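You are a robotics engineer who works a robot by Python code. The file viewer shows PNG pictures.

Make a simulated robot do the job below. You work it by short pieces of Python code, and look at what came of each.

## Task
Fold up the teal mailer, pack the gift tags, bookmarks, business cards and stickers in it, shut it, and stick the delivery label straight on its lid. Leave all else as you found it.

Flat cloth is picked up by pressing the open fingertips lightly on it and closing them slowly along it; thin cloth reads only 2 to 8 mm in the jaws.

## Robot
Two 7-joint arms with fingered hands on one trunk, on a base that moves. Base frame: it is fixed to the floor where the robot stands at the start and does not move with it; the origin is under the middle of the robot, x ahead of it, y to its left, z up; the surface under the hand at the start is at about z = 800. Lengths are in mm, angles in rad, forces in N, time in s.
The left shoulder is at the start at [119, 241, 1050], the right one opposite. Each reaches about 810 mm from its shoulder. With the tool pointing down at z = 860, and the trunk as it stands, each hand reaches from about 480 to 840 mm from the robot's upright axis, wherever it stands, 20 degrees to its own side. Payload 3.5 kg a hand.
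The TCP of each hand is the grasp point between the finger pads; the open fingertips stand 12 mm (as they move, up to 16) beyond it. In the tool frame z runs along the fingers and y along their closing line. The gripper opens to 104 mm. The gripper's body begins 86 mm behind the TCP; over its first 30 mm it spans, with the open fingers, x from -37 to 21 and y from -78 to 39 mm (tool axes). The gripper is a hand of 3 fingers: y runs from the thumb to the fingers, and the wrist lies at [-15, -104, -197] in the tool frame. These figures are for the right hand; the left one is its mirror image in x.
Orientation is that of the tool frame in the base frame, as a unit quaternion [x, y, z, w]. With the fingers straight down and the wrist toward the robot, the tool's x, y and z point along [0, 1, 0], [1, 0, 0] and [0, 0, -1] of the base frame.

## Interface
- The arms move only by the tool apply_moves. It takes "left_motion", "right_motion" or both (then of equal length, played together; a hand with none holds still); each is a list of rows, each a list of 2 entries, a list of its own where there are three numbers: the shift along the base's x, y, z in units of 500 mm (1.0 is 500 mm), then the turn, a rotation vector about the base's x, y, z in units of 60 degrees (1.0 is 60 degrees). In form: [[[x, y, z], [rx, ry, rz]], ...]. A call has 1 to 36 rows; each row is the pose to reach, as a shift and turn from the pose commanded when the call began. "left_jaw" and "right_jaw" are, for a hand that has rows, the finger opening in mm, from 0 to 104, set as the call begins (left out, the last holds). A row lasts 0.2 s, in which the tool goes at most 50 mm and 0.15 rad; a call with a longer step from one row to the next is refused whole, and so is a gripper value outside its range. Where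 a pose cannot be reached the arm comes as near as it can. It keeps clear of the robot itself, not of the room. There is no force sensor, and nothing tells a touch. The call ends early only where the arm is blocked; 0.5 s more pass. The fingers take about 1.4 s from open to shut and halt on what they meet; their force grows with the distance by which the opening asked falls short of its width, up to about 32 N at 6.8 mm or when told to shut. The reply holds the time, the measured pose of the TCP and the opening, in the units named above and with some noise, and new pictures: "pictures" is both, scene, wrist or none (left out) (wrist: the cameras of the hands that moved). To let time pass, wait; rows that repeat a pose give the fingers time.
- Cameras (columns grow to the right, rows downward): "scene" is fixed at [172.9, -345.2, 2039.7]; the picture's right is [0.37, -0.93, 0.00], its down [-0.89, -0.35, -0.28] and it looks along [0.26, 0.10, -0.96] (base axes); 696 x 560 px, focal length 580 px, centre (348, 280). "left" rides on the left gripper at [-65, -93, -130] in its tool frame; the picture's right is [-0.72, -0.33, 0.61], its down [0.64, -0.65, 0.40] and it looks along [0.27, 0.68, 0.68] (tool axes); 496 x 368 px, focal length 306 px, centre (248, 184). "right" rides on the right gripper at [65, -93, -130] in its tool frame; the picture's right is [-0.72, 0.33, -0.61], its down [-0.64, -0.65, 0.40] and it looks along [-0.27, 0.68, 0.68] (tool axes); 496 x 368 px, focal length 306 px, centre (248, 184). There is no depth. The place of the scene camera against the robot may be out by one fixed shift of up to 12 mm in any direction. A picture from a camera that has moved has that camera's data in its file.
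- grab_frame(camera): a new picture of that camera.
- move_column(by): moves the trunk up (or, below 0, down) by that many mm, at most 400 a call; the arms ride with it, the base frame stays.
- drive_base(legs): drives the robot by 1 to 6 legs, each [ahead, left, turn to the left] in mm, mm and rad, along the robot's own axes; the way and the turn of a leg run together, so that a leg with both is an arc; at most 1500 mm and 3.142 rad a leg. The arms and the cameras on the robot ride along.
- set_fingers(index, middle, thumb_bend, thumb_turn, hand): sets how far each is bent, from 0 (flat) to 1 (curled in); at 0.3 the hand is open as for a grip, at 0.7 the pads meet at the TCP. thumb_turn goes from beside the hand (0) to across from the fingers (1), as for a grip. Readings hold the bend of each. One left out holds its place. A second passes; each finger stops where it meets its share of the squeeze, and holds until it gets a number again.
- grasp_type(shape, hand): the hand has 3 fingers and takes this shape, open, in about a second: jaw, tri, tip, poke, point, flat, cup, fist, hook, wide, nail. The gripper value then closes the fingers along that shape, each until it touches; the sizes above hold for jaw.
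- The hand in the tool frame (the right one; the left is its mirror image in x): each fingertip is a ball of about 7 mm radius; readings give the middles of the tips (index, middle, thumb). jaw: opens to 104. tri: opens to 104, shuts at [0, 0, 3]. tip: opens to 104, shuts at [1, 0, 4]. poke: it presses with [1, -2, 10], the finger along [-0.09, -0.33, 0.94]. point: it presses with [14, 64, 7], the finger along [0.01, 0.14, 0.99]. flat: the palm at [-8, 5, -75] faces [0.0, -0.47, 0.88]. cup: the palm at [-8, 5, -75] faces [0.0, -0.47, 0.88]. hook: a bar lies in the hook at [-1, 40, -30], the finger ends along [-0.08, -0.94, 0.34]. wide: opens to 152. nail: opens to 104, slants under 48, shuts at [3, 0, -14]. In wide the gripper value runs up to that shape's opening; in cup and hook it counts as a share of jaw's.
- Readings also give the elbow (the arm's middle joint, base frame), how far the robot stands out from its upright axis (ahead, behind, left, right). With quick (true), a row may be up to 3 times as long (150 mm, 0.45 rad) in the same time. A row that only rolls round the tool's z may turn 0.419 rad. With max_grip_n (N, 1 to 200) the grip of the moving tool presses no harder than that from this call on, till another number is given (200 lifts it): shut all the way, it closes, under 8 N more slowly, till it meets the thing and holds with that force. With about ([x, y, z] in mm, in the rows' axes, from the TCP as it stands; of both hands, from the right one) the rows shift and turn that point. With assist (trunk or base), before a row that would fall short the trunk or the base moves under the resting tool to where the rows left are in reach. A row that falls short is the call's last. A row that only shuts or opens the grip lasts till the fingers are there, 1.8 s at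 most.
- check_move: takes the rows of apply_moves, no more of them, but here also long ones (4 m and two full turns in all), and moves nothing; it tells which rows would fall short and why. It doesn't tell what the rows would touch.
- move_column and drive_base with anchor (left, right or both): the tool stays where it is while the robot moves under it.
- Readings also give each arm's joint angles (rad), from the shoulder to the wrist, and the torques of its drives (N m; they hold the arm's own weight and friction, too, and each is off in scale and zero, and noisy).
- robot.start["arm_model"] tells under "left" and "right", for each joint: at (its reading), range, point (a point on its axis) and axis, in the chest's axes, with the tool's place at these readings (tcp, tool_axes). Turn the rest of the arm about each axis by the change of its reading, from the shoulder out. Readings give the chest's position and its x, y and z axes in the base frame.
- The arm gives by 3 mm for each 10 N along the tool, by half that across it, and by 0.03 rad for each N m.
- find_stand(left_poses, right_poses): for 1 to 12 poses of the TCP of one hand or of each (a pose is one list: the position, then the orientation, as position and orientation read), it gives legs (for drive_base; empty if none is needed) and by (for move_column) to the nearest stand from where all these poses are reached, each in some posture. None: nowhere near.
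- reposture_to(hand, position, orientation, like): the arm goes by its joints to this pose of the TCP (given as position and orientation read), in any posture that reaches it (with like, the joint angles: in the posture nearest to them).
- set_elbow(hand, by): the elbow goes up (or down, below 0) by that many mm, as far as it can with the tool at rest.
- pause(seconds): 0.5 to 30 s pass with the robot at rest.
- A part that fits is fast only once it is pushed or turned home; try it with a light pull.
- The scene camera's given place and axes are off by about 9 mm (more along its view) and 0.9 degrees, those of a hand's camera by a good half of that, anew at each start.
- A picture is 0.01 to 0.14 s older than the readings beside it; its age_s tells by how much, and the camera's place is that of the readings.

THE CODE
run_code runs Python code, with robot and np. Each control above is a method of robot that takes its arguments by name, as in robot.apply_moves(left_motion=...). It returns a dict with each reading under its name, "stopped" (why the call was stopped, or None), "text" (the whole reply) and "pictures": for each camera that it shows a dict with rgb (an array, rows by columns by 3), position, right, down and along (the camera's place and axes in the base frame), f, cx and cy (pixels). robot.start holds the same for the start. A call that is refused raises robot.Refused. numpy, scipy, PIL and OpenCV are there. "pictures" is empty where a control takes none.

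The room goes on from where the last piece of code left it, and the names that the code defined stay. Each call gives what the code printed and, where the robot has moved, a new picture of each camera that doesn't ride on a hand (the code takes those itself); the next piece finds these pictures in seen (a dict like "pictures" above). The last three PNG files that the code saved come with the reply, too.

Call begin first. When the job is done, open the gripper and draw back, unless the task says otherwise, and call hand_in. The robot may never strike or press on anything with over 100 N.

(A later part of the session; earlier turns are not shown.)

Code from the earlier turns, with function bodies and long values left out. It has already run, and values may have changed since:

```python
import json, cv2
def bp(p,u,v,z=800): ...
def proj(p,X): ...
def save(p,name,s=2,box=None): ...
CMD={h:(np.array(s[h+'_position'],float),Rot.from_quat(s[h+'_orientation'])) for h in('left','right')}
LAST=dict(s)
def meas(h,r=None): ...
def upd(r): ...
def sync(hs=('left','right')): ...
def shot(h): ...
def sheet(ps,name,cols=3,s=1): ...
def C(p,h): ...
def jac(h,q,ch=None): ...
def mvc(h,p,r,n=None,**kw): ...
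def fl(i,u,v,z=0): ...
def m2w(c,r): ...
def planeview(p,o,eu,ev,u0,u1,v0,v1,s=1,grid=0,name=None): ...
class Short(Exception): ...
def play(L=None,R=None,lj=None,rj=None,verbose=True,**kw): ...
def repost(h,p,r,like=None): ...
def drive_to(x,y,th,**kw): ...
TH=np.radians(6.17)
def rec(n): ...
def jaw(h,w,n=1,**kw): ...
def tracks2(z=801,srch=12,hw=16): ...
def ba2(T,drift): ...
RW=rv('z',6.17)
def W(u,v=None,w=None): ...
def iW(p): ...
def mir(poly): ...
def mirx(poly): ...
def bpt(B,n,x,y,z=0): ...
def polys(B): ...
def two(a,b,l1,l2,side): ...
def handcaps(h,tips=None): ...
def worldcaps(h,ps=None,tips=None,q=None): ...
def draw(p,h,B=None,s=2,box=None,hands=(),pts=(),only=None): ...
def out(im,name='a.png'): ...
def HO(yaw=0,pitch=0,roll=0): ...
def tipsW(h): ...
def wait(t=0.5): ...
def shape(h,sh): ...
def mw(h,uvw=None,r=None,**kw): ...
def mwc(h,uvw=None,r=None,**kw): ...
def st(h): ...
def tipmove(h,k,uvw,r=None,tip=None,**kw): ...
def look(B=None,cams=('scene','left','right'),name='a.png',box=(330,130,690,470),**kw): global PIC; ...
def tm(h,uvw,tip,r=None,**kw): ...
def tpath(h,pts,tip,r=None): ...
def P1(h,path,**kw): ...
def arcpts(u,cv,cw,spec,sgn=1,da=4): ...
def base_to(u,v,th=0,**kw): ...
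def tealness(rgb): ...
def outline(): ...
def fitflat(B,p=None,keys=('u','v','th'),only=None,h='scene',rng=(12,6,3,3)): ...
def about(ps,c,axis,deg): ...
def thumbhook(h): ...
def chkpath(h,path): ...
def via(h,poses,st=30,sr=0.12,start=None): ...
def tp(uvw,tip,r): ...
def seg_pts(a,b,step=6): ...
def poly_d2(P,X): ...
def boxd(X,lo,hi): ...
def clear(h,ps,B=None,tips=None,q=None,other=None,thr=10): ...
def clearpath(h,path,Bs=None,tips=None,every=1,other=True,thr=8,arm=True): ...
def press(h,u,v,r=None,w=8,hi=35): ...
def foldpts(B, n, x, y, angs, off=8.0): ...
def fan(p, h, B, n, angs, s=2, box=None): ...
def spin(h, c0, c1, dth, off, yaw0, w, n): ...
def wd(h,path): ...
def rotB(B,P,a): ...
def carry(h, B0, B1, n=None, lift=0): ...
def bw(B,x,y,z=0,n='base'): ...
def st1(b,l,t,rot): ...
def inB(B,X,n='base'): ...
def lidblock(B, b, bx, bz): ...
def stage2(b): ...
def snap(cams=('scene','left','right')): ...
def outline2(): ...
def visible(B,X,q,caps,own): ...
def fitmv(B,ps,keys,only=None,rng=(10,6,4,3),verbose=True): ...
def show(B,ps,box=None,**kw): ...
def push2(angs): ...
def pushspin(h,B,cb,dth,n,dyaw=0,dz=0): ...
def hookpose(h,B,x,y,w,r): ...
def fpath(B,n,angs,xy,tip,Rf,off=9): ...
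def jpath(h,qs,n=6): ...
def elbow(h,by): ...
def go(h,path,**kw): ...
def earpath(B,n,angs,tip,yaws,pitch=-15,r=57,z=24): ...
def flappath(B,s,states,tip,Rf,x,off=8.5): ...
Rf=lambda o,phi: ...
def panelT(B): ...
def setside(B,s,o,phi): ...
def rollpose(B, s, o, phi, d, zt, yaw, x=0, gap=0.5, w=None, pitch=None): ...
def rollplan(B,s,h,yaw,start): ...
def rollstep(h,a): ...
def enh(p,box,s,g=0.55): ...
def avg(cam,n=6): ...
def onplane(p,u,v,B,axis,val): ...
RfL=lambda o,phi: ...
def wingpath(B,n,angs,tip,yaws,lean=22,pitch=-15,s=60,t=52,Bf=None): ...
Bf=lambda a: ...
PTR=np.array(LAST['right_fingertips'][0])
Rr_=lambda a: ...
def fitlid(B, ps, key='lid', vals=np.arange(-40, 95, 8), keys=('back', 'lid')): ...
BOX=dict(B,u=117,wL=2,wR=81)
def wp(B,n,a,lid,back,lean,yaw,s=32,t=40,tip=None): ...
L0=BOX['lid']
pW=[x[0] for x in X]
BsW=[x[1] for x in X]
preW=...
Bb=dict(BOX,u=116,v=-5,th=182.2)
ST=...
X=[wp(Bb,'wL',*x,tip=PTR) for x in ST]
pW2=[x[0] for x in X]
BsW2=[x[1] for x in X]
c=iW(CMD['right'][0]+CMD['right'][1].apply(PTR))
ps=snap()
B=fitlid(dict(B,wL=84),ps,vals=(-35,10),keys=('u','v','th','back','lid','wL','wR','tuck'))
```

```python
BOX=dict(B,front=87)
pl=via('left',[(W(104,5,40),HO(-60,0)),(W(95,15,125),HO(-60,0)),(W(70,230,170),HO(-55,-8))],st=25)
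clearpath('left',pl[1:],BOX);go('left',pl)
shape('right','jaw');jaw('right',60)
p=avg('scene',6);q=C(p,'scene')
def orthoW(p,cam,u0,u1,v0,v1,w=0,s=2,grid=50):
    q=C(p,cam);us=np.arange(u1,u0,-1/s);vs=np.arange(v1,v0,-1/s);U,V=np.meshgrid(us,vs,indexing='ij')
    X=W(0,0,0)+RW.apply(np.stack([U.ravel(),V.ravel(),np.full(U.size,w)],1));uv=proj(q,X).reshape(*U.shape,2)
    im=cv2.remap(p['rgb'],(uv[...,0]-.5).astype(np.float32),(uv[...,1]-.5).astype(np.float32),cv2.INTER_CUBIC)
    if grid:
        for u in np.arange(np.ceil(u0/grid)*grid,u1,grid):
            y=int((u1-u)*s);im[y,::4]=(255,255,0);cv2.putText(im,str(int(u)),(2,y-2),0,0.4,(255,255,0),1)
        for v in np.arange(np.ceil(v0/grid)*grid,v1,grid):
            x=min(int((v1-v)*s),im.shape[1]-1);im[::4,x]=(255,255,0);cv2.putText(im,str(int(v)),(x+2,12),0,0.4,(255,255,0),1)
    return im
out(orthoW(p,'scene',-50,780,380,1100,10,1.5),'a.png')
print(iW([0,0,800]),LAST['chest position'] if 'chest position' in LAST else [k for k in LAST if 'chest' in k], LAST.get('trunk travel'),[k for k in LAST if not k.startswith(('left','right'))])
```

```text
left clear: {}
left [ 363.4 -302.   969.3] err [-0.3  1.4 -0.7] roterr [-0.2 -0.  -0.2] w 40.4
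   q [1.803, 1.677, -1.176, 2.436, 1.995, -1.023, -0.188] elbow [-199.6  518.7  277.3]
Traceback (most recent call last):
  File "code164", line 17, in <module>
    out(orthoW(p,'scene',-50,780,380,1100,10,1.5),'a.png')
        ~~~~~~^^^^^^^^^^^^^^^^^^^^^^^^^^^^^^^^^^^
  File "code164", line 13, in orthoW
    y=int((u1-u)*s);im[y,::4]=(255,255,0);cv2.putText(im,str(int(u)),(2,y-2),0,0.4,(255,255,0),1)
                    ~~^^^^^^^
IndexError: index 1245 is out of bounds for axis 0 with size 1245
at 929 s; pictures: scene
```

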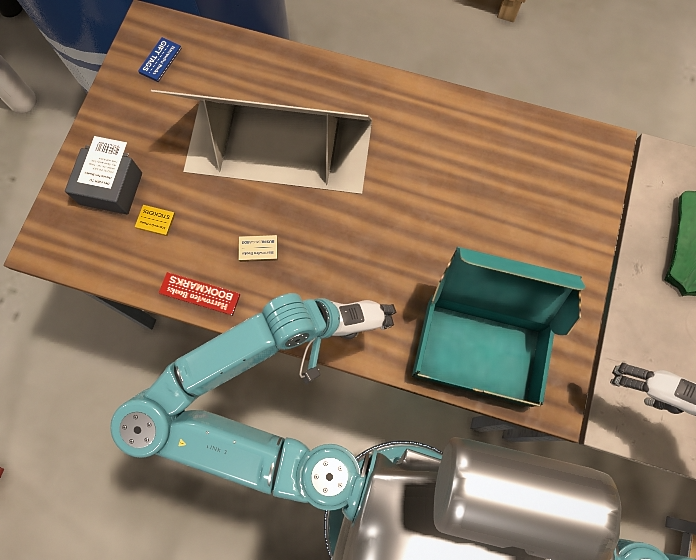

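```python
out(orthoW(p,'scene',-49,780,381,1100,10,1.5),'a.png')
print(iW([0,0,800]),{k:LAST[k] for k in LAST if not k.startswith(('left','right')) and k not in('text','pictures')})
```

```text
[-259.   570.7    0. ] {'stopped': None, 'clock': 929.4, 'trunk travel left (down, up)': [-168.0, 586.0], 'robot x, y, heading': [13.9, -590.0, 0.101], 'stands out': [454.0, 240.0, 610.0, 605.0], 'chest position': [105.9, -583.5, 1072.1], 'chest axes': [[0.9607, 0.0996, -0.2589], [-0.1031, 0.9947, 0.0], [0.2576, 0.0267, 0.9659]], 'arm_model': {'left': {'at': [2.2719, 0.46373, -1.00339, 1.505, 1.31493, -2.0101, 0.92555], 'range': [[-1.15192, 2.96706], [-0.40143, 2.56563], [-2.56563, 2.56563], [0.03491, 2.51327], [-2.86234, 2.86234], [-2.00713, 2.00713], [-3.00197, 3.00197]], 'point': [[20.0, 173.5, 0.0], [20.0, 240.5, 0.0], [81.8, 281.0, 52.2], [224.5, 353.8, 192.8], [243.0, 303.6, 269.6], [240.4, 166.7, 400.3], [284.4, 166.7, 367.3]], 'axis': [[0.0, -1.0, 0.0], [-0.645, 0.0, 0.7642], [-0.6834, -0.4473, -0.5769], [0.7277, -0.4807, -0.4893], [0.0134, 0.7231, -0.6906], [-0.4793, -0.6015, -0.6391], [-0.7999, -0.0002, 0.6001]], 'slides': [False, False, False, False, False, False, False], 'tcp': [395.6, 151.6, 239.9], 'tool_axes': [[-0.0003, 1.0, 0.0], [0.9607, 0.0003, 0.2777], [0.2777, 0.0001, -0.9607]]}, 'right': {'at': [1.96472, 1.00444, -0.76027, 2.34764, 1.61007, -2.0101, 1.23726], 'range': [[-1.15192, 2.96706], [-0.40143, 2.56563], [-2.56563, 2.56563], [0.03491, 2.51327], [-2.86234, 2.86234], [-2.00713, 2.00713], [-3.00197, 3.00197]], 'point': [[20.0, -173.5, 0.0], [20.0, -240.5, 0.0], [64.8, -316.9, 18.6], [176.9, -484.4, 87.7], [177.8, -418.0, 153.8], [147.0, -256.1, 246.9], [191.0, -256.1, 213.9]], 'axis': [[0.0, -1.0, 0.0], [0.3838, 0.0, -0.9234], [0.4955, -0.8438, 0.2059], [-0.8291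, -0.3888, 0.4017], [-0.1628, 0.8553, 0.4919], [0.567, -0.327, 0.7561], [0.8, 0.0001, -0.5999]], 'slides': [False, False, False, False, False, False, False], 'tcp': [302.1, -241.0, 86.4], 'tool_axes': [[-0.0003, 1.0, -0.0003], [0.9606, 0.0004, 0.2779], [0.2779, -0.0002, -0.9606]]}}, 'taken': '', 'the left hand was carried 16.0 mm aside': ''}
at 929 s; pictures: a.png
```

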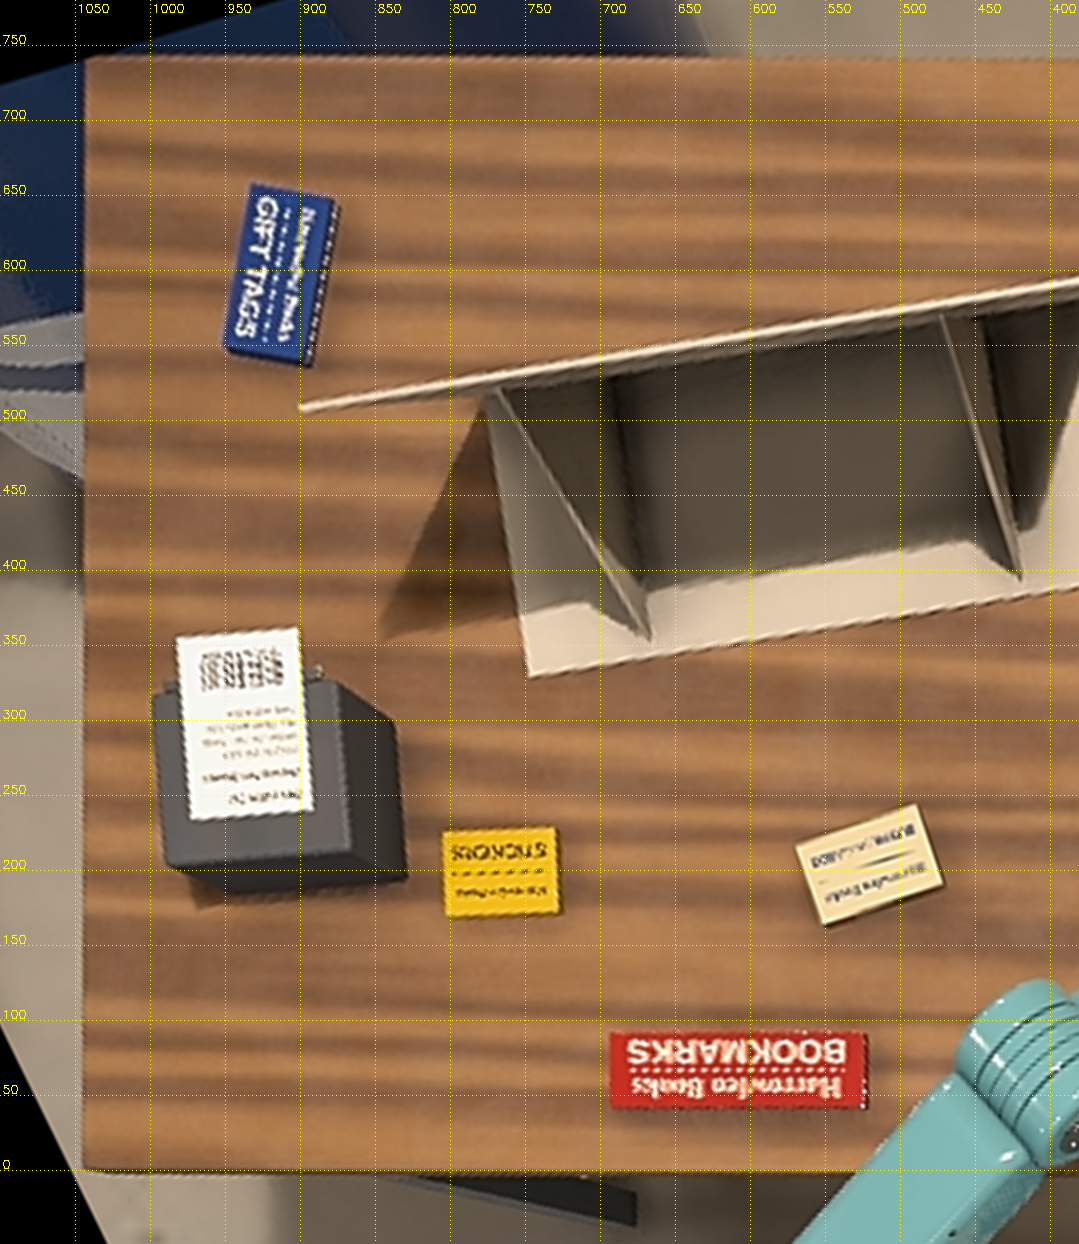

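```python
out(orthoW(p,'scene',-899,1500,-399,2100,-800,0.45,200),'a.png')
for px in [(0,55),(35,100),(15,112),(45,0),(95,92),(0,470)]: print(px,[iW(bp(q,*px,z)).round(0) for z in (0,400,800)])
```

```text
(0, 55) [array([ 915., 2014., -800.]), array([ 707., 1659., -400.]), array([ 499., 1304.,    0.])]
(35, 100) [array([ 764., 1786., -800.]), array([ 586., 1476., -400.]), array([ 407., 1166.,    0.])]
(15, 112) [array([ 692., 1839., -800.]), array([ 527., 1518., -400.]), array([ 363., 1198.,    0.])]
(45, 0) [array([1217., 1953., -800.]), array([ 950., 1610., -400.]), array([ 682., 1267.,    0.])]
(95, 92) [array([ 868., 1572., -800.]), array([ 669., 1304., -400.]), array([ 470., 1036.,    0.])]
(0, 470) [array([-556., 1292., -800.]), array([-475., 1079., -400.]), array([-394.,  866.,    0.])]
at 929 s; pictures: a.png
```

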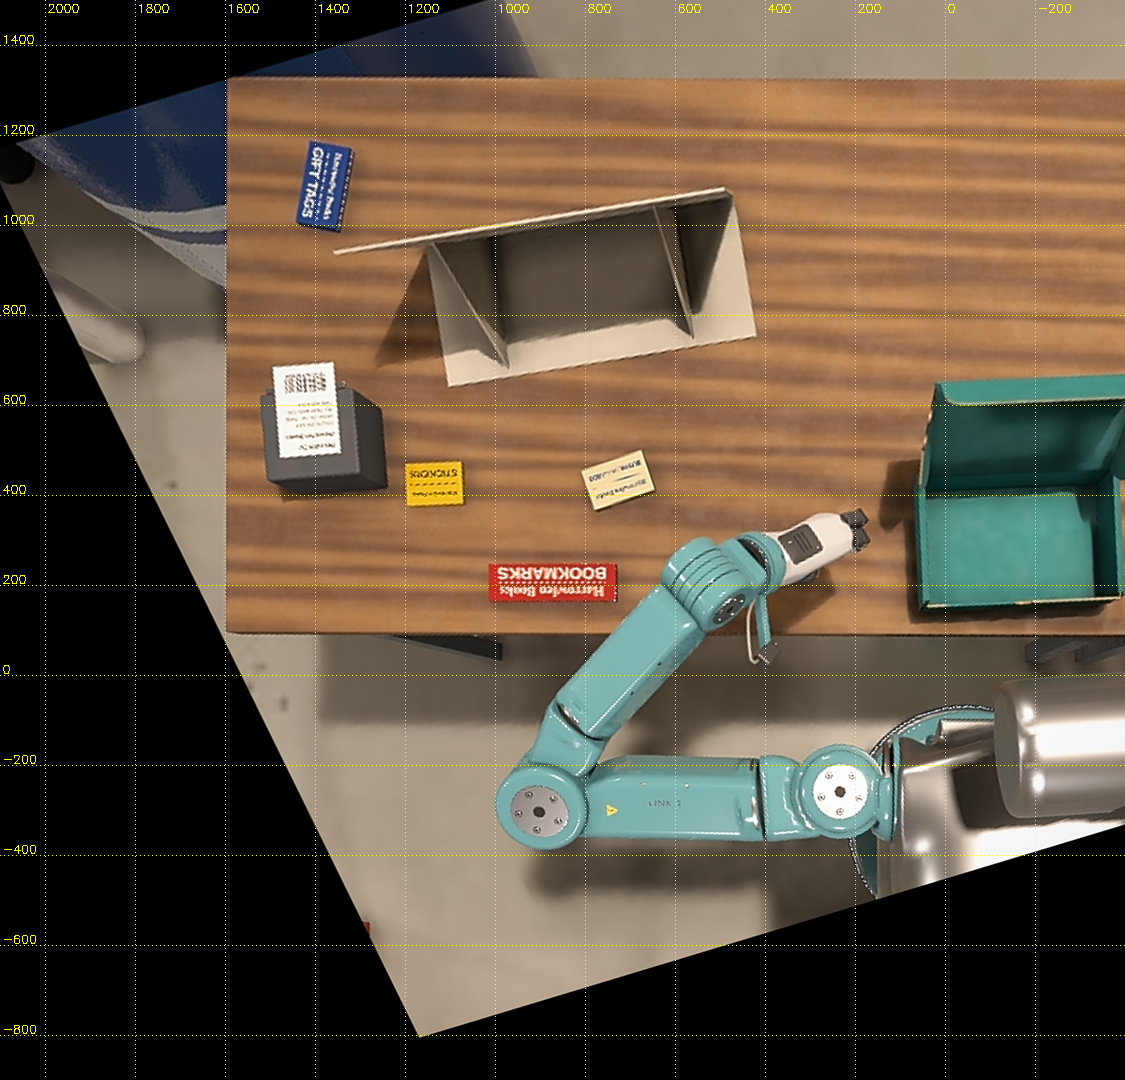

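```python
def rel(a,l,w):
    x=LAST['robot x, y, heading'];c,s_=np.cos(x[2]),np.sin(x[2]);return np.array([x[0]+c*a-s_*l,x[1]+s_*a+c*l,800.+w])
def RH(yaw,pitch,roll=0): return HO(yaw+np.degrees(LAST['robot x, y, heading'][2]-TH),pitch,roll)
def column(by):
    r=upd(robot.move_column(by=by));sync();print('column',r['stopped'],r['chest position'],r['trunk travel left (down, up)'],r['stands out'])
column(150)
base_to(-400,-17)
st('left');st('right')
pl=via('left',[(rel(470,260,260),RH(-20,-25))]);pr=via('right',[(rel(470,-260,260),RH(20,-25))])
print(wd('left',pl),wd('right',pr),chkpath('left',pl),chkpath('right',pr))
```

```text
column None [53.8, -589.9, 1220.8] [-318.0, 436.0] [456.0, 240.0, 607.0, 595.0]
drive None [-81.1, -603.9, 0.101] [454.0, 240.0, 607.0, 595.0]
base W [-404.5  -20.9    0. ] -0.3831262691786853
left W [-20.1 230.1 319.3] err [0. 0. 0.] tips [[-9.3, 203.7, 319.7], [4.0, 214.0, 319.1], [-36.4, 252.5, 312.5]] w 40.4
right W [  13.2 -270.2  295.6] err [0. 0. 0.] tips [[17.4, -233.0, 299.4], [33.7, -236.4, 299.1], [4.3, -305.6, 284.3]] w 60.4
(263, 290) (261, 355) True True
at 933 s; pictures: scene
```

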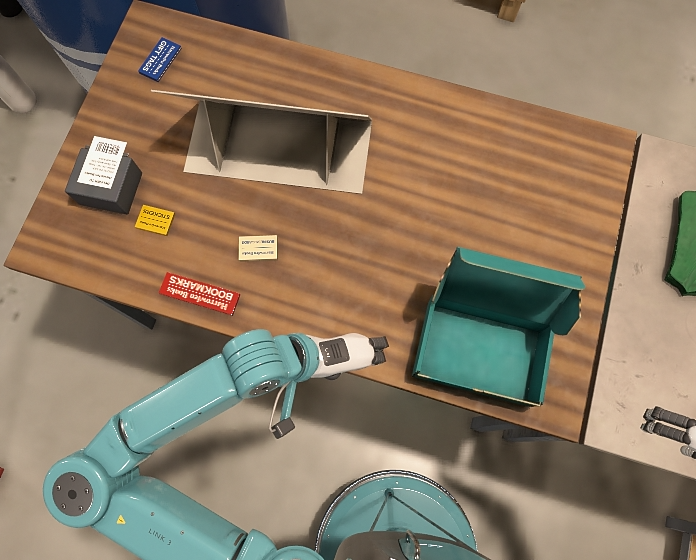

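```python
pl=via('left',[(rel(450,260,300),RH(-15,-25))]);pr=via('right',[(rel(450,-260,300),RH(15,-25))])
play(L=pl,R=pr)
elbow('left',-120);elbow('right',-120);print(LAST['stands out'])
base_to(-400,560)
pl_=shot('left');pr_=shot('right');sheet([pl_['rgb'],pr_['rgb']],'a.png',2,1.8)
```

```text
left [ 341.7 -299.4 1100.6] err [1.3 0.5 0.6] roterr [ 0.2  0.6 -0.9] w 40.4
right [ 391.5 -816.8 1098.4] err [-1.3  0.4 -1.6] roterr [-0.4  0.5  1.9] w 60.4
left elbow [-271.   486.3  292.9] [0.4, 1.084, -0.012, 2.506, 0.864, -1.248, 0.628]
right elbow [-284.9 -534.5  300.9] [0.344, 1.131, 0.021, 2.508, 0.883, -1.19, 0.63]
[498.0, 240.0, 583.0, 590.0]
drive None [-131.0, -15.5, 0.089] [499.0, 240.0, 584.0, 590.0]
base W [-390.9  569.4    0. ] -1.0706756233356738
at 943 s; pictures: scene, a.png
```

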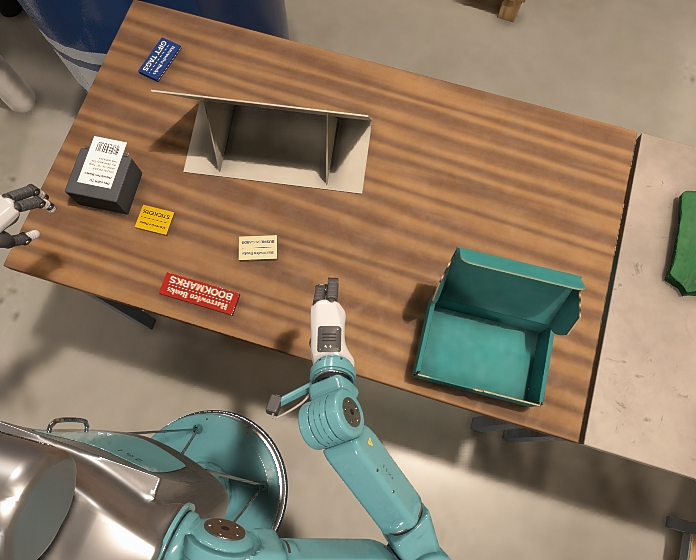

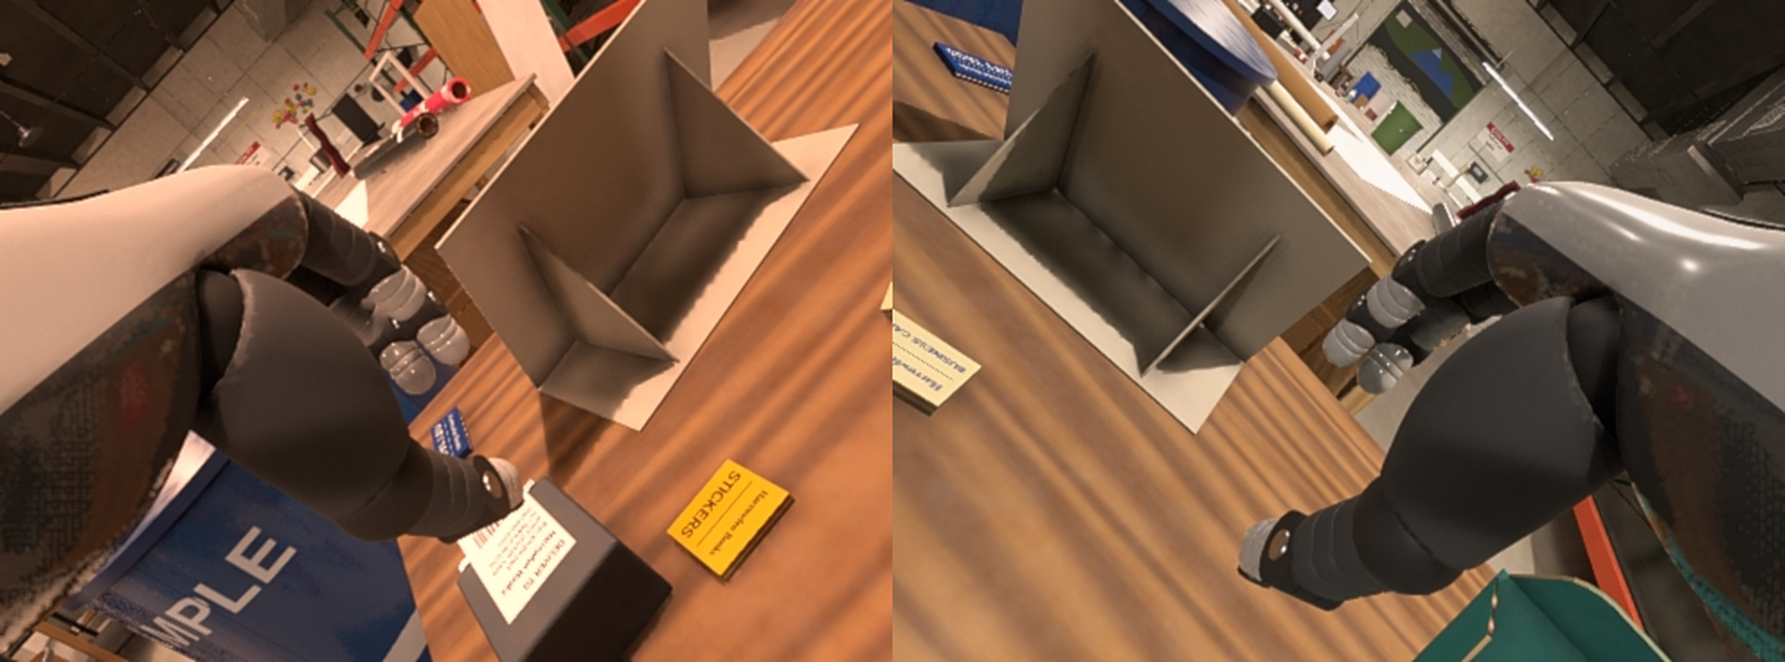

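```python
ims=[];SUR=[]
for (a,l,w),yaw,pt in (((470,480,330),45,-15),((330,640,330),100,-15)):
    path=via('left',[(rel(a,l,w),RH(yaw,pt))]);print(wd('left',path))
    if not chkpath('left',path): break
    P1('left',path,verbose=False);s_=shot('left');s_['cam']='left';SUR.append(s_);ims.append(s_['rgb'])
sheet(ims,'a.png',2,1.8)
print(LAST['left_joint angles'])
```

```text
(238, 335)
(334, 384)
[0.403, 1.815, -0.232, 1.906, 0.96, -1.904, 1.869]
at 947 s; pictures: scene, a.png
```

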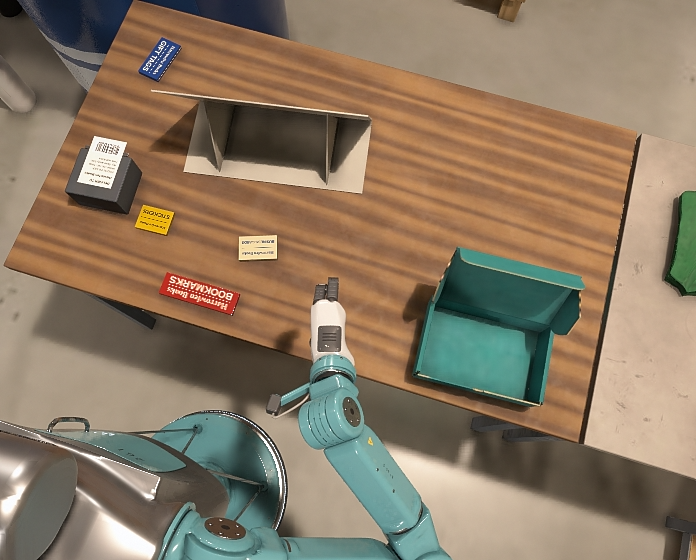

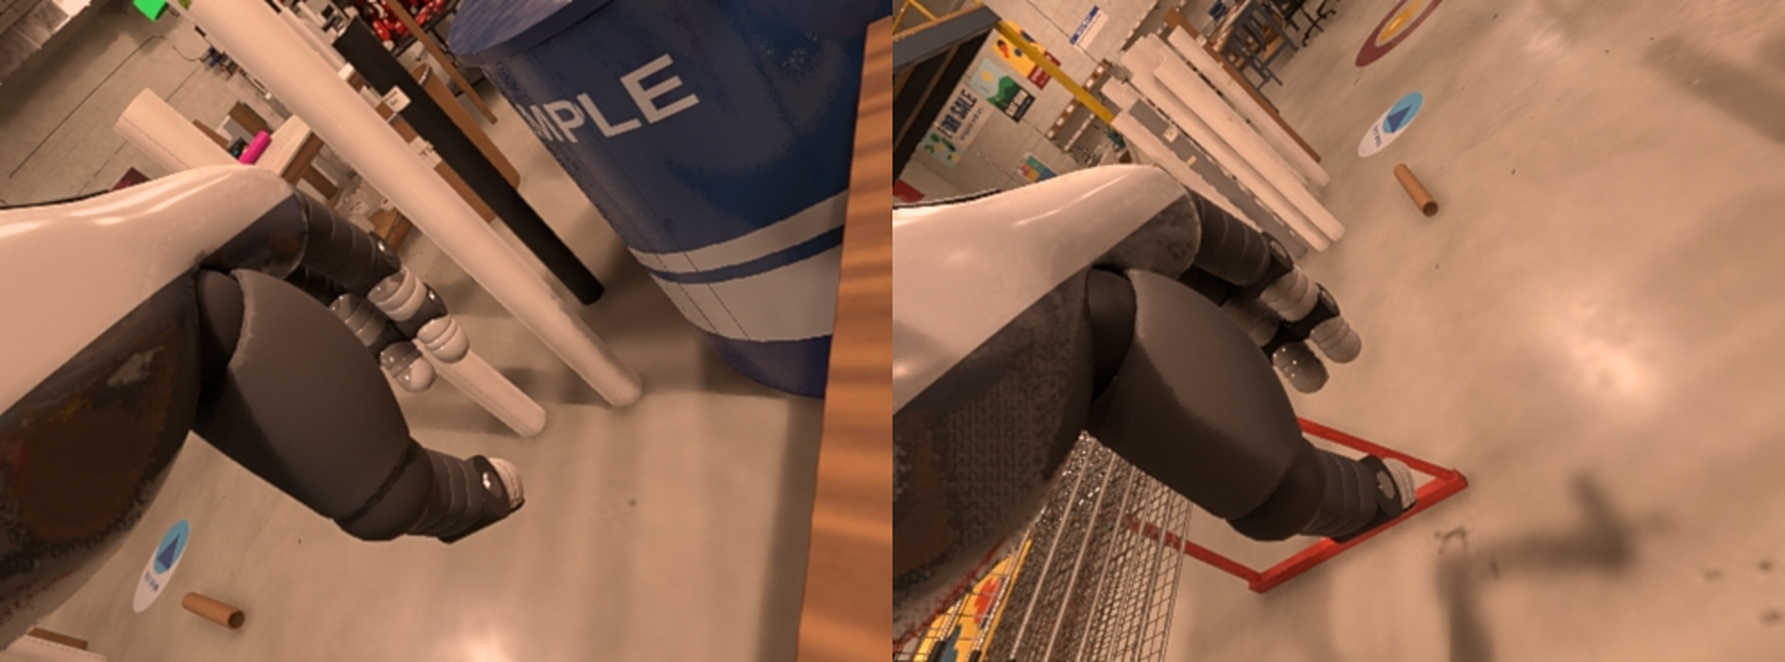

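```python
for i,pxs in ((0,[(625,400),(530,430),(595,300),(760,385),(230,620)]),(1,[(1465-892,482),(1255-892,588),(1430-892,210),(1335-892,240)])):
    q_=C(SUR[i],'left')
    print([iW(bp(q_,a/1.8,b/1.8,0)).round(0).tolist() for a,b in pxs])
q_=C(SUR[1],'left')
for a,b in [(1185-892,545),(1160-892,655),(1090-892,440),(1130-892,520)]:
    print([iW(bp(q_,a/1.8,b/1.8,z)).round(0).tolist() for z in (300,700,1000)])
print(iW(q_['position']))
```

```text
[[712.0, 1826.0, -800.0], [599.0, 2144.0, -800.0], [1106.0, 2057.0, -800.0], [755.0, 1468.0, -800.0], [-393.0, 3481.0, -800.0]]
[[-557.0, 2003.0, -800.0], [-1432.0, 2020.0, -800.0], [-372.0, 3410.0, -800.0], [-951.0, 3837.0, -800.0]]
[[-1444.0, 2069.0, -500.0], [-811.0, 1647.0, -100.0], [-336.0, 1331.0, 200.0]]
[[-1470.0, 1744.0, -500.0], [-826.0, 1461.0, -100.0], [-343.0, 1249.0, 200.0]]
[[-2628.0, 3215.0, -500.0], [-1487.0, 2302.0, -100.0], [-632.0, 1617.0, 200.0]]
[[-1874.0, 2357.0, -500.0], [-1057.0, 1811.0, -100.0], [-443.0, 1403.0, 200.0]]
[  32.6 1085.   433. ]
at 947 s; pictures: none, as the robot has not moved
```

```python
for (a,l,w),yaw,pt in (((470,480,330),45,-15),((480,260,320),-15,-22)):
    go('left',via('left',[(rel(a,l,w),RH(yaw,pt))]))
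def basepos():
    x=LAST['robot x, y, heading'];return iW([x[0],x[1],800])[:2],np.degrees(x[2]-TH)
base_to(-330,900,-35)
print(iW(LAST['left_elbow']),iW(LAST['right_elbow']));st('left');st('right')
```

```text
left [ 292.5  503.4 1131.3] err [-2.  -1.3  1.3] roterr [ 0.3  0.1 -0.1] w 40.4
   q [-0.08, 1.97, 0.229, 2.122, 0.986, -1.312, 1.602] elbow [-276.3 1085.   539.8]
left [ 324.9  286.2 1122.2] err [ 1.  -0.2  2.2] roterr [ 0.1 -0.1  0.2] w 40.4
   q [-0.257, 1.99, 0.382, 2.351, 0.803, -0.632, 1.3] elbow [-251.  1079.1  534.6]
drive None [-112.3, 314.7, -0.513] [535.0, 240.0, 588.0, 590.0]
base W [-336.8  895.7    0. ] -35.56273489021123
[  71.6 1232.5  536.5] [-538.5  407.6  303.1]
left W [210.4 825.9 320.1] err [0. 0. 0.] tips [[222.6, 801.0, 327.1], [235.1, 812.2, 326.5], [194.0, 845.1, 306.8]] w 40.4
right W [-124.7  424.6  300.2] err [0. 0. 0.] tips [[-89.4, 418.6, 311.8], [-93.9, 402.5, 311.9], [-156.4, 434.7, 281.3]] w 60.4
at 956 s; pictures: scene
```

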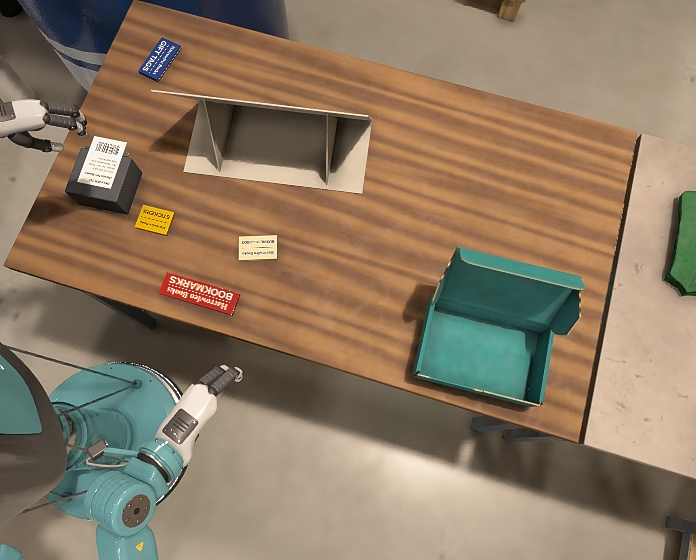

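```python
base_to(-175,1275,-70)
base_to(-90,1295,-70)
print(iW(LAST['left_elbow']),iW(LAST['right_elbow']));st('left');st('right');print(LAST['left_joint angles'])
```

```text
drive None [9.8, 706.7, -1.112] [535.0, 240.0, 588.0, 590.0]
base W [-173.3 1272.3    0. ] -69.88290681854755
drive None [88.4, 738.5, -1.113] [535.0, 240.0, 588.0, 590.0]
base W [ -91.7 1295.5    0. ] -69.94020259806062
[ 434.9 1344.5  535.6] [-532.9 1007.8  303.5]
left W [320.9 929.5 319.8] err [0. 0. 0.] tips [[316.8, 902.1, 326.8], [333.5, 904.3, 326.2], [318.2, 954.6, 306.6]] w 40.4
right W [-183.   787.5  299.8] err [0. 0. 0.] tips [[-157.2, 762.7, 311.4], [-170.0, 751.9, 311.4], [-203.5, 813.8, 280.9]] w 60.4
[-0.257, 1.99, 0.382, 2.351, 0.803, -0.632, 1.3]
at 962 s; pictures: scene
```

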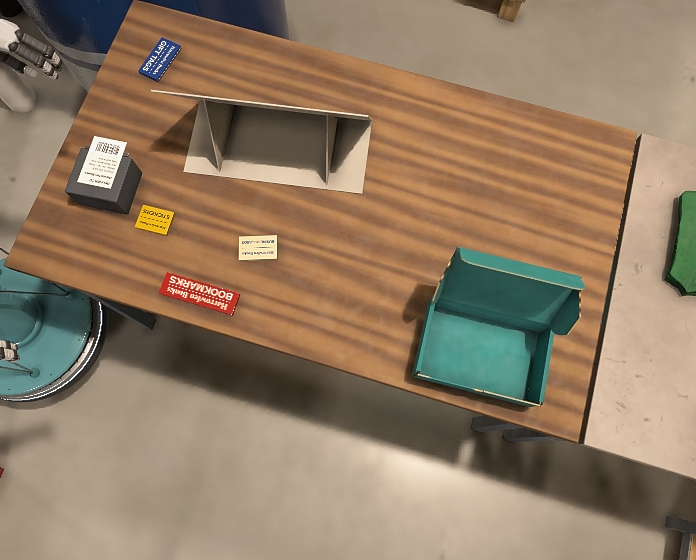

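```python
path=via('left',[(W(430,940,310),HO(-92,-12))]);print(wd('left',path));go('left',path)
elbow('left',-200)
path=via('left',[(W(560,930,290),HO(-100,0))]);print(wd('left',path),chkpath('left',path));clearpath('left',path,None,thr=60)
```

```text
(302, 382)
left [ 642.5  440.6 1111.2] err [-2.8 -0.6  1.2] roterr [-0.1 -0.3 -0.1] w 40.4
   q [-0.143, 2.011, 0.157, 1.923, 1.908, -0.461, 0.031] elbow [ 433.8 1356.9  541.7]
left elbow [ 456.2 1361.8  448.3] [-0.819, 1.719, 1.08, 1.925, 1.593, -0.824, 0.14]
(411, 527) True
left clear: {}
at 965 s; pictures: scene
```

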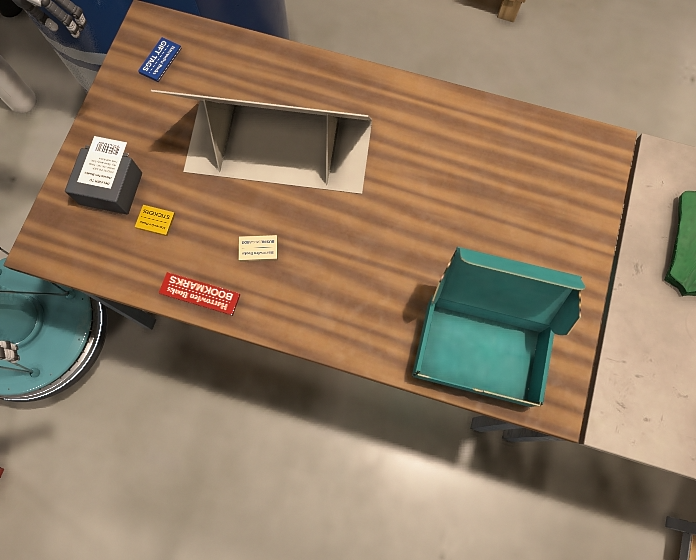

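```python
repost('left',W(440,940,320),HO(-92,-10),like=[1.3,1.4,-1.0,1.85,1.6,-0.85,0.15]);print(iW(LAST['left_elbow']))
column(-130)
st('left');st('right');print(LAST['left_joint angles'],iW(LAST['left_elbow']),iW(LAST['right_elbow']))
path=via('left',[(W(590,925,130),HO(-100,0))]);print(wd('left',path),chkpath('left',path));clearpath('left',path,None,thr=60)
```

```text
left None [ 655.9  441.7 1119.5] [-1.18, 1.733, 1.566, 1.843, 1.63, -0.986, 0.072]
[ 459.7 1348.3  427.2]
column None [130.9, 658.9, 1082.9] [-174.0, 580.0] [577.0, 240.0, 604.0, 596.0]
left W [440.8 939.2 191.1] err [0. 0. 0.] tips [[433.5, 911.6, 192.4], [450.3, 911.8, 192.0], [441.3, 966.6, 183.3]] w 40.4
right W [-173.9  761.   119.9] err [0. 0. 0.] tips [[-147.8, 735.0, 127.4], [-160.6, 724.3, 126.7], [-195.1, 789.2, 105.1]] w 60.5
[-0.257, 1.613, 0.785, 2.007, 1.642, -0.988, 0.108] [ 466.7 1347.1  298.1] [-524.9  973.6  168.6]
(385, 516) True
left clear: {}
at 972 s; pictures: scene
```

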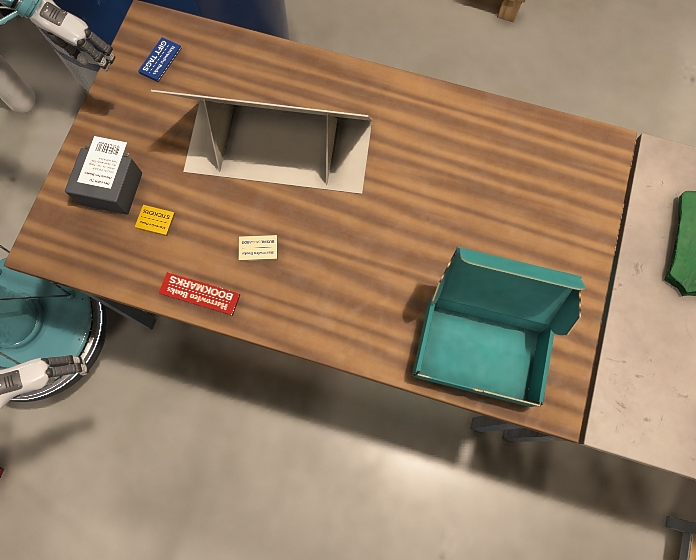

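```python
go('left',path,lj=84)
p1=avg('left',3)
go('left',via('left',[(W(596,935,50),HO(-100,0))],st=25))
p2=avg('left',3)
sheet([p1['rgb'],p2['rgb']],'a.png',2,1.8)
sheet([orthoW(p1,'left',521,680,851,980,10,4,20),orthoW(p2,'left',521,680,851,980,10,4,20),orthoW(p,'scene',521,680,851,980,10,4,20)],'b.png',3)
```

```text
left [804.3 442.5 929.2] err [-1.7 -1.  -0.8] roterr [0.2 0.1 0. ] w 83.5
   q [-0.679, 1.963, 0.768, 1.152, 2.313, -1.005, -0.803] elbow [ 469.2 1258.1  341.7]
left [810.1 452.2 850.1] err [-0.8 -1.8  0.1] roterr [ 0.2 -0.   0. ] w 83.5
   q [-0.869, 1.927, 0.777, 1.164, 2.389, -0.845, -0.932] elbow [ 475.  1254.9  310.9]
at 975 s; pictures: scene, a.png, b.png
```

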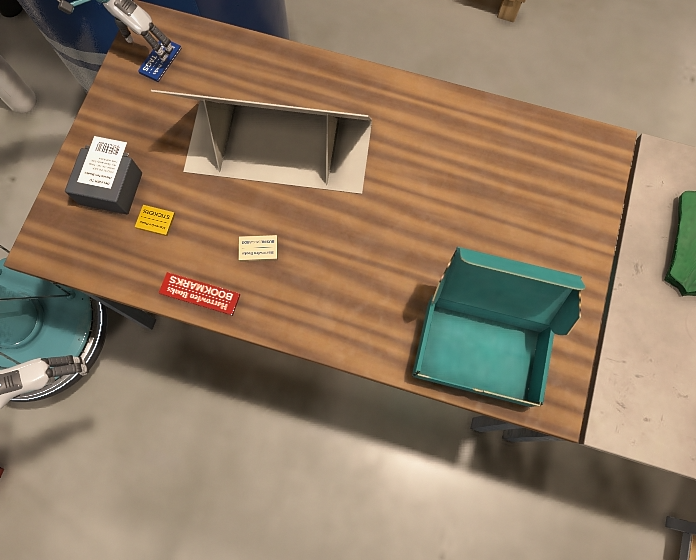

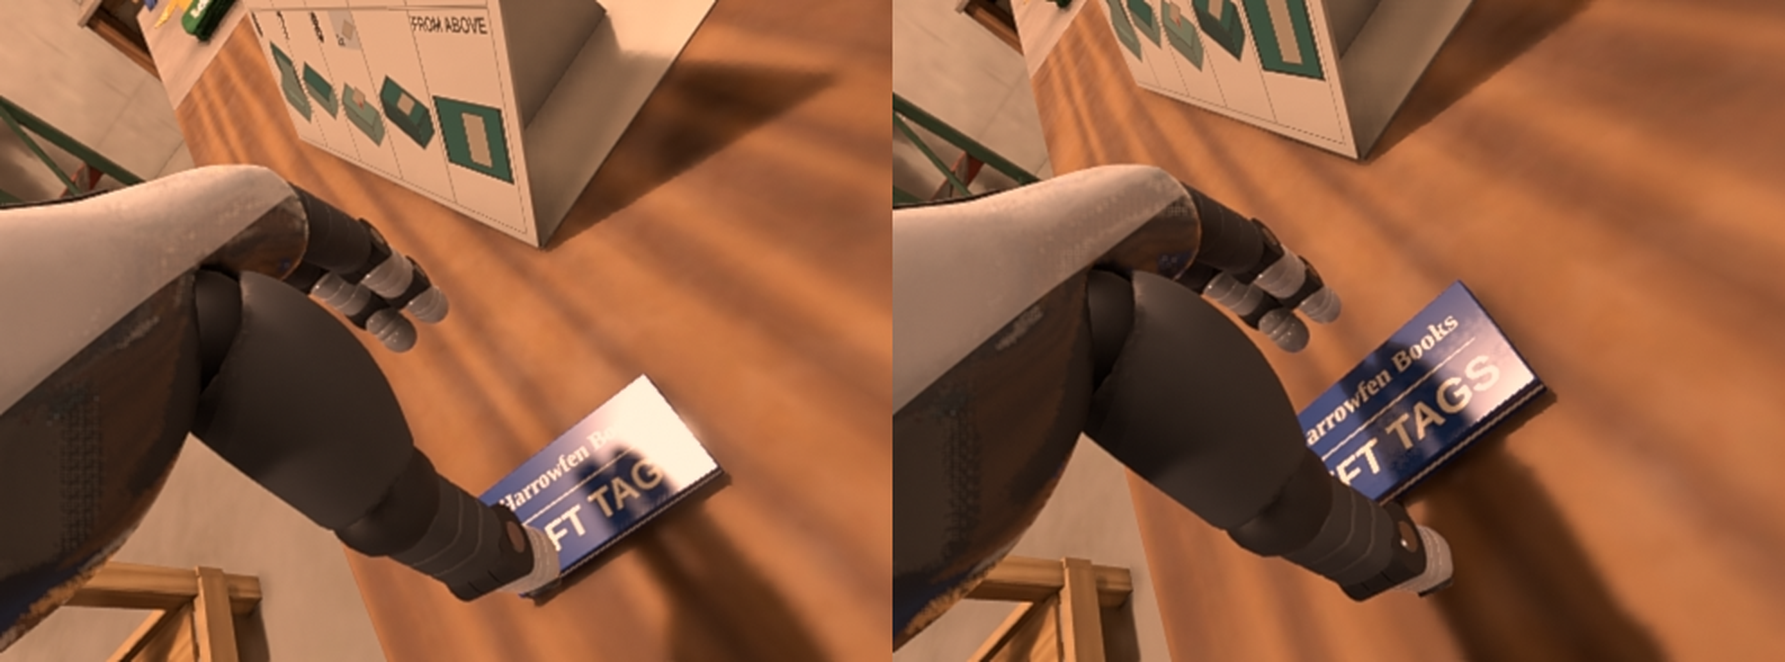

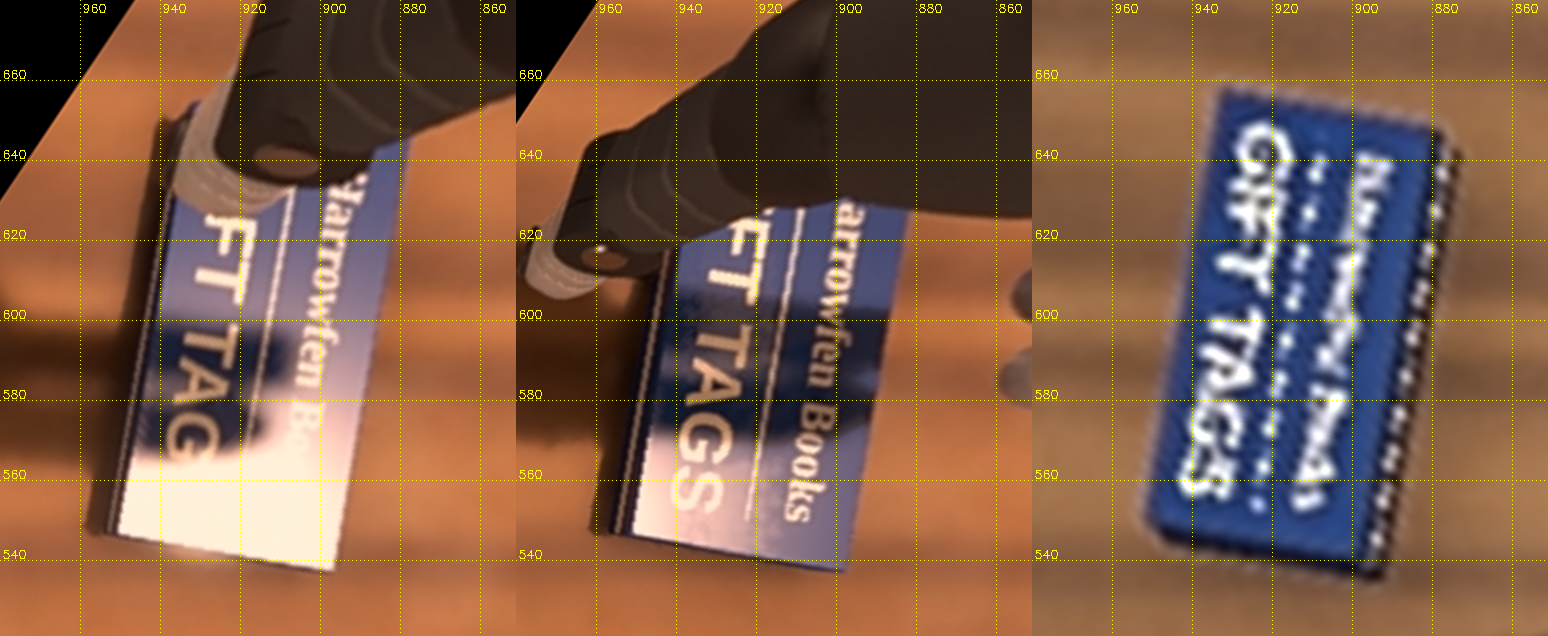

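```python
def pick(h,u,v,yaw,wopen,n=14,tipw=9.0,lift=60):
    r=HO(yaw,0)
    go(h,via(h,[(W(u,v,35),r)],st=20),**{h[0]+'j':wopen})
    mw(h,[u,v,17],st=6,verbose=False)
    e=RW.inv().apply(meas(h)[0]-CMD[h][0]);tw=tipsW(h)[:,2].min()
    mw(h,[u-0.7*e[0],v-0.7*e[1],17-(tw-tipw)],st=3,verbose=False);st(h)
    jaw(h,0,max_grip_n=n);st(h);G=meas(h)
    c=iW(CMD[h][0]);mw(h,[c[0],c[1],c[2]+16],st=5,verbose=False);mw(h,[c[0],c[1],lift],st=15,verbose=False);st(h);return G
Gt=pick('left',595.5,915,-99.6,72)
p1=shot('left');save(p1,'a.png',2)
```

```text
left [812.8 435.5 835.1] err [0.3 1.4 0.1] roterr [0.1 0.1 0.2] w 68.4
   q [-0.967, 1.995, 0.806, 1.087, 2.464, -0.813, -0.972] elbow [ 470.4 1236.1  309.9]
left W [595.1 917.1  11.9] err [ 0.   1.4 -1.5] tips [[582.2, 875.5, 8.6], [599.6, 872.2, 8.4], [602.2, 960.0, 8.3]] w 71.7
left W [595.  917.1  11.8] err [-0.1  1.4 -1.6] tips [[583.9, 887.0, 7.9], [600.1, 882.6, 7.5], [600.0, 949.8, 8.2]] w 50.3
left W [595.4 915.2  59. ] err [ 0.3 -0.4 -1. ] tips [[584.3, 885.1, 55.1], [600.7, 881.6, 55.0], [600.4, 947.9, 55.4]] w 49.0
at 981 s; pictures: scene, a.png
```

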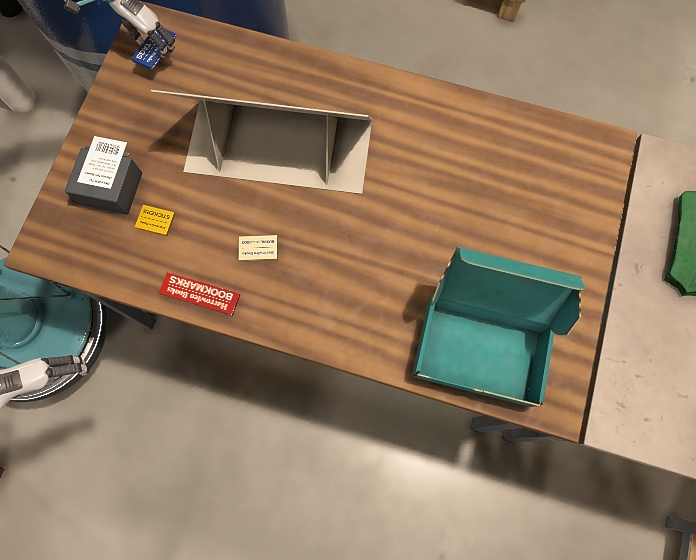

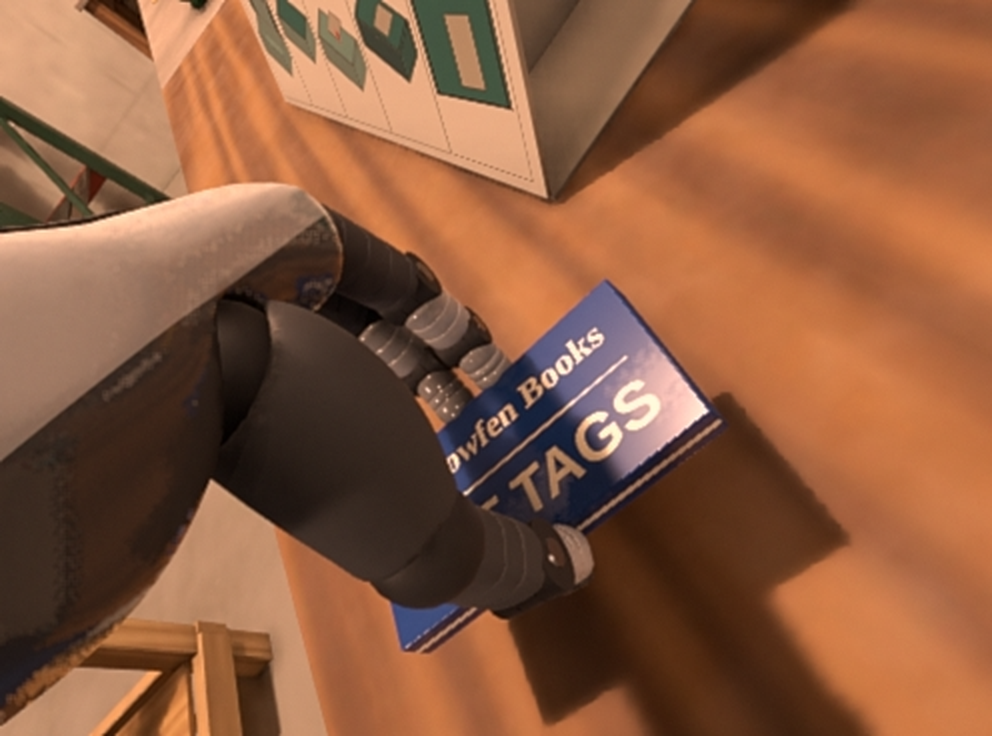

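```python
path=via('left',[(W(590,880,150),HO(-108,-14))],st=20);print(wd('left',path));clearpath('left',path,None,thr=60)
go('left',path)
pc=avg('left',5);save(pc,'a.png',2.4)
```

```text
(525, 543)
left clear: {}
left [808.4 398.4 948.8] err [-2.4 -0.3 -1.2] roterr [0.5 0.  0.1] w 48.7
   q [-0.904, 2.012, 0.984, 0.939, 2.621, -1.037, -1.159] elbow [ 468.3 1231.   325.2]
at 983 s; pictures: scene, a.png
```

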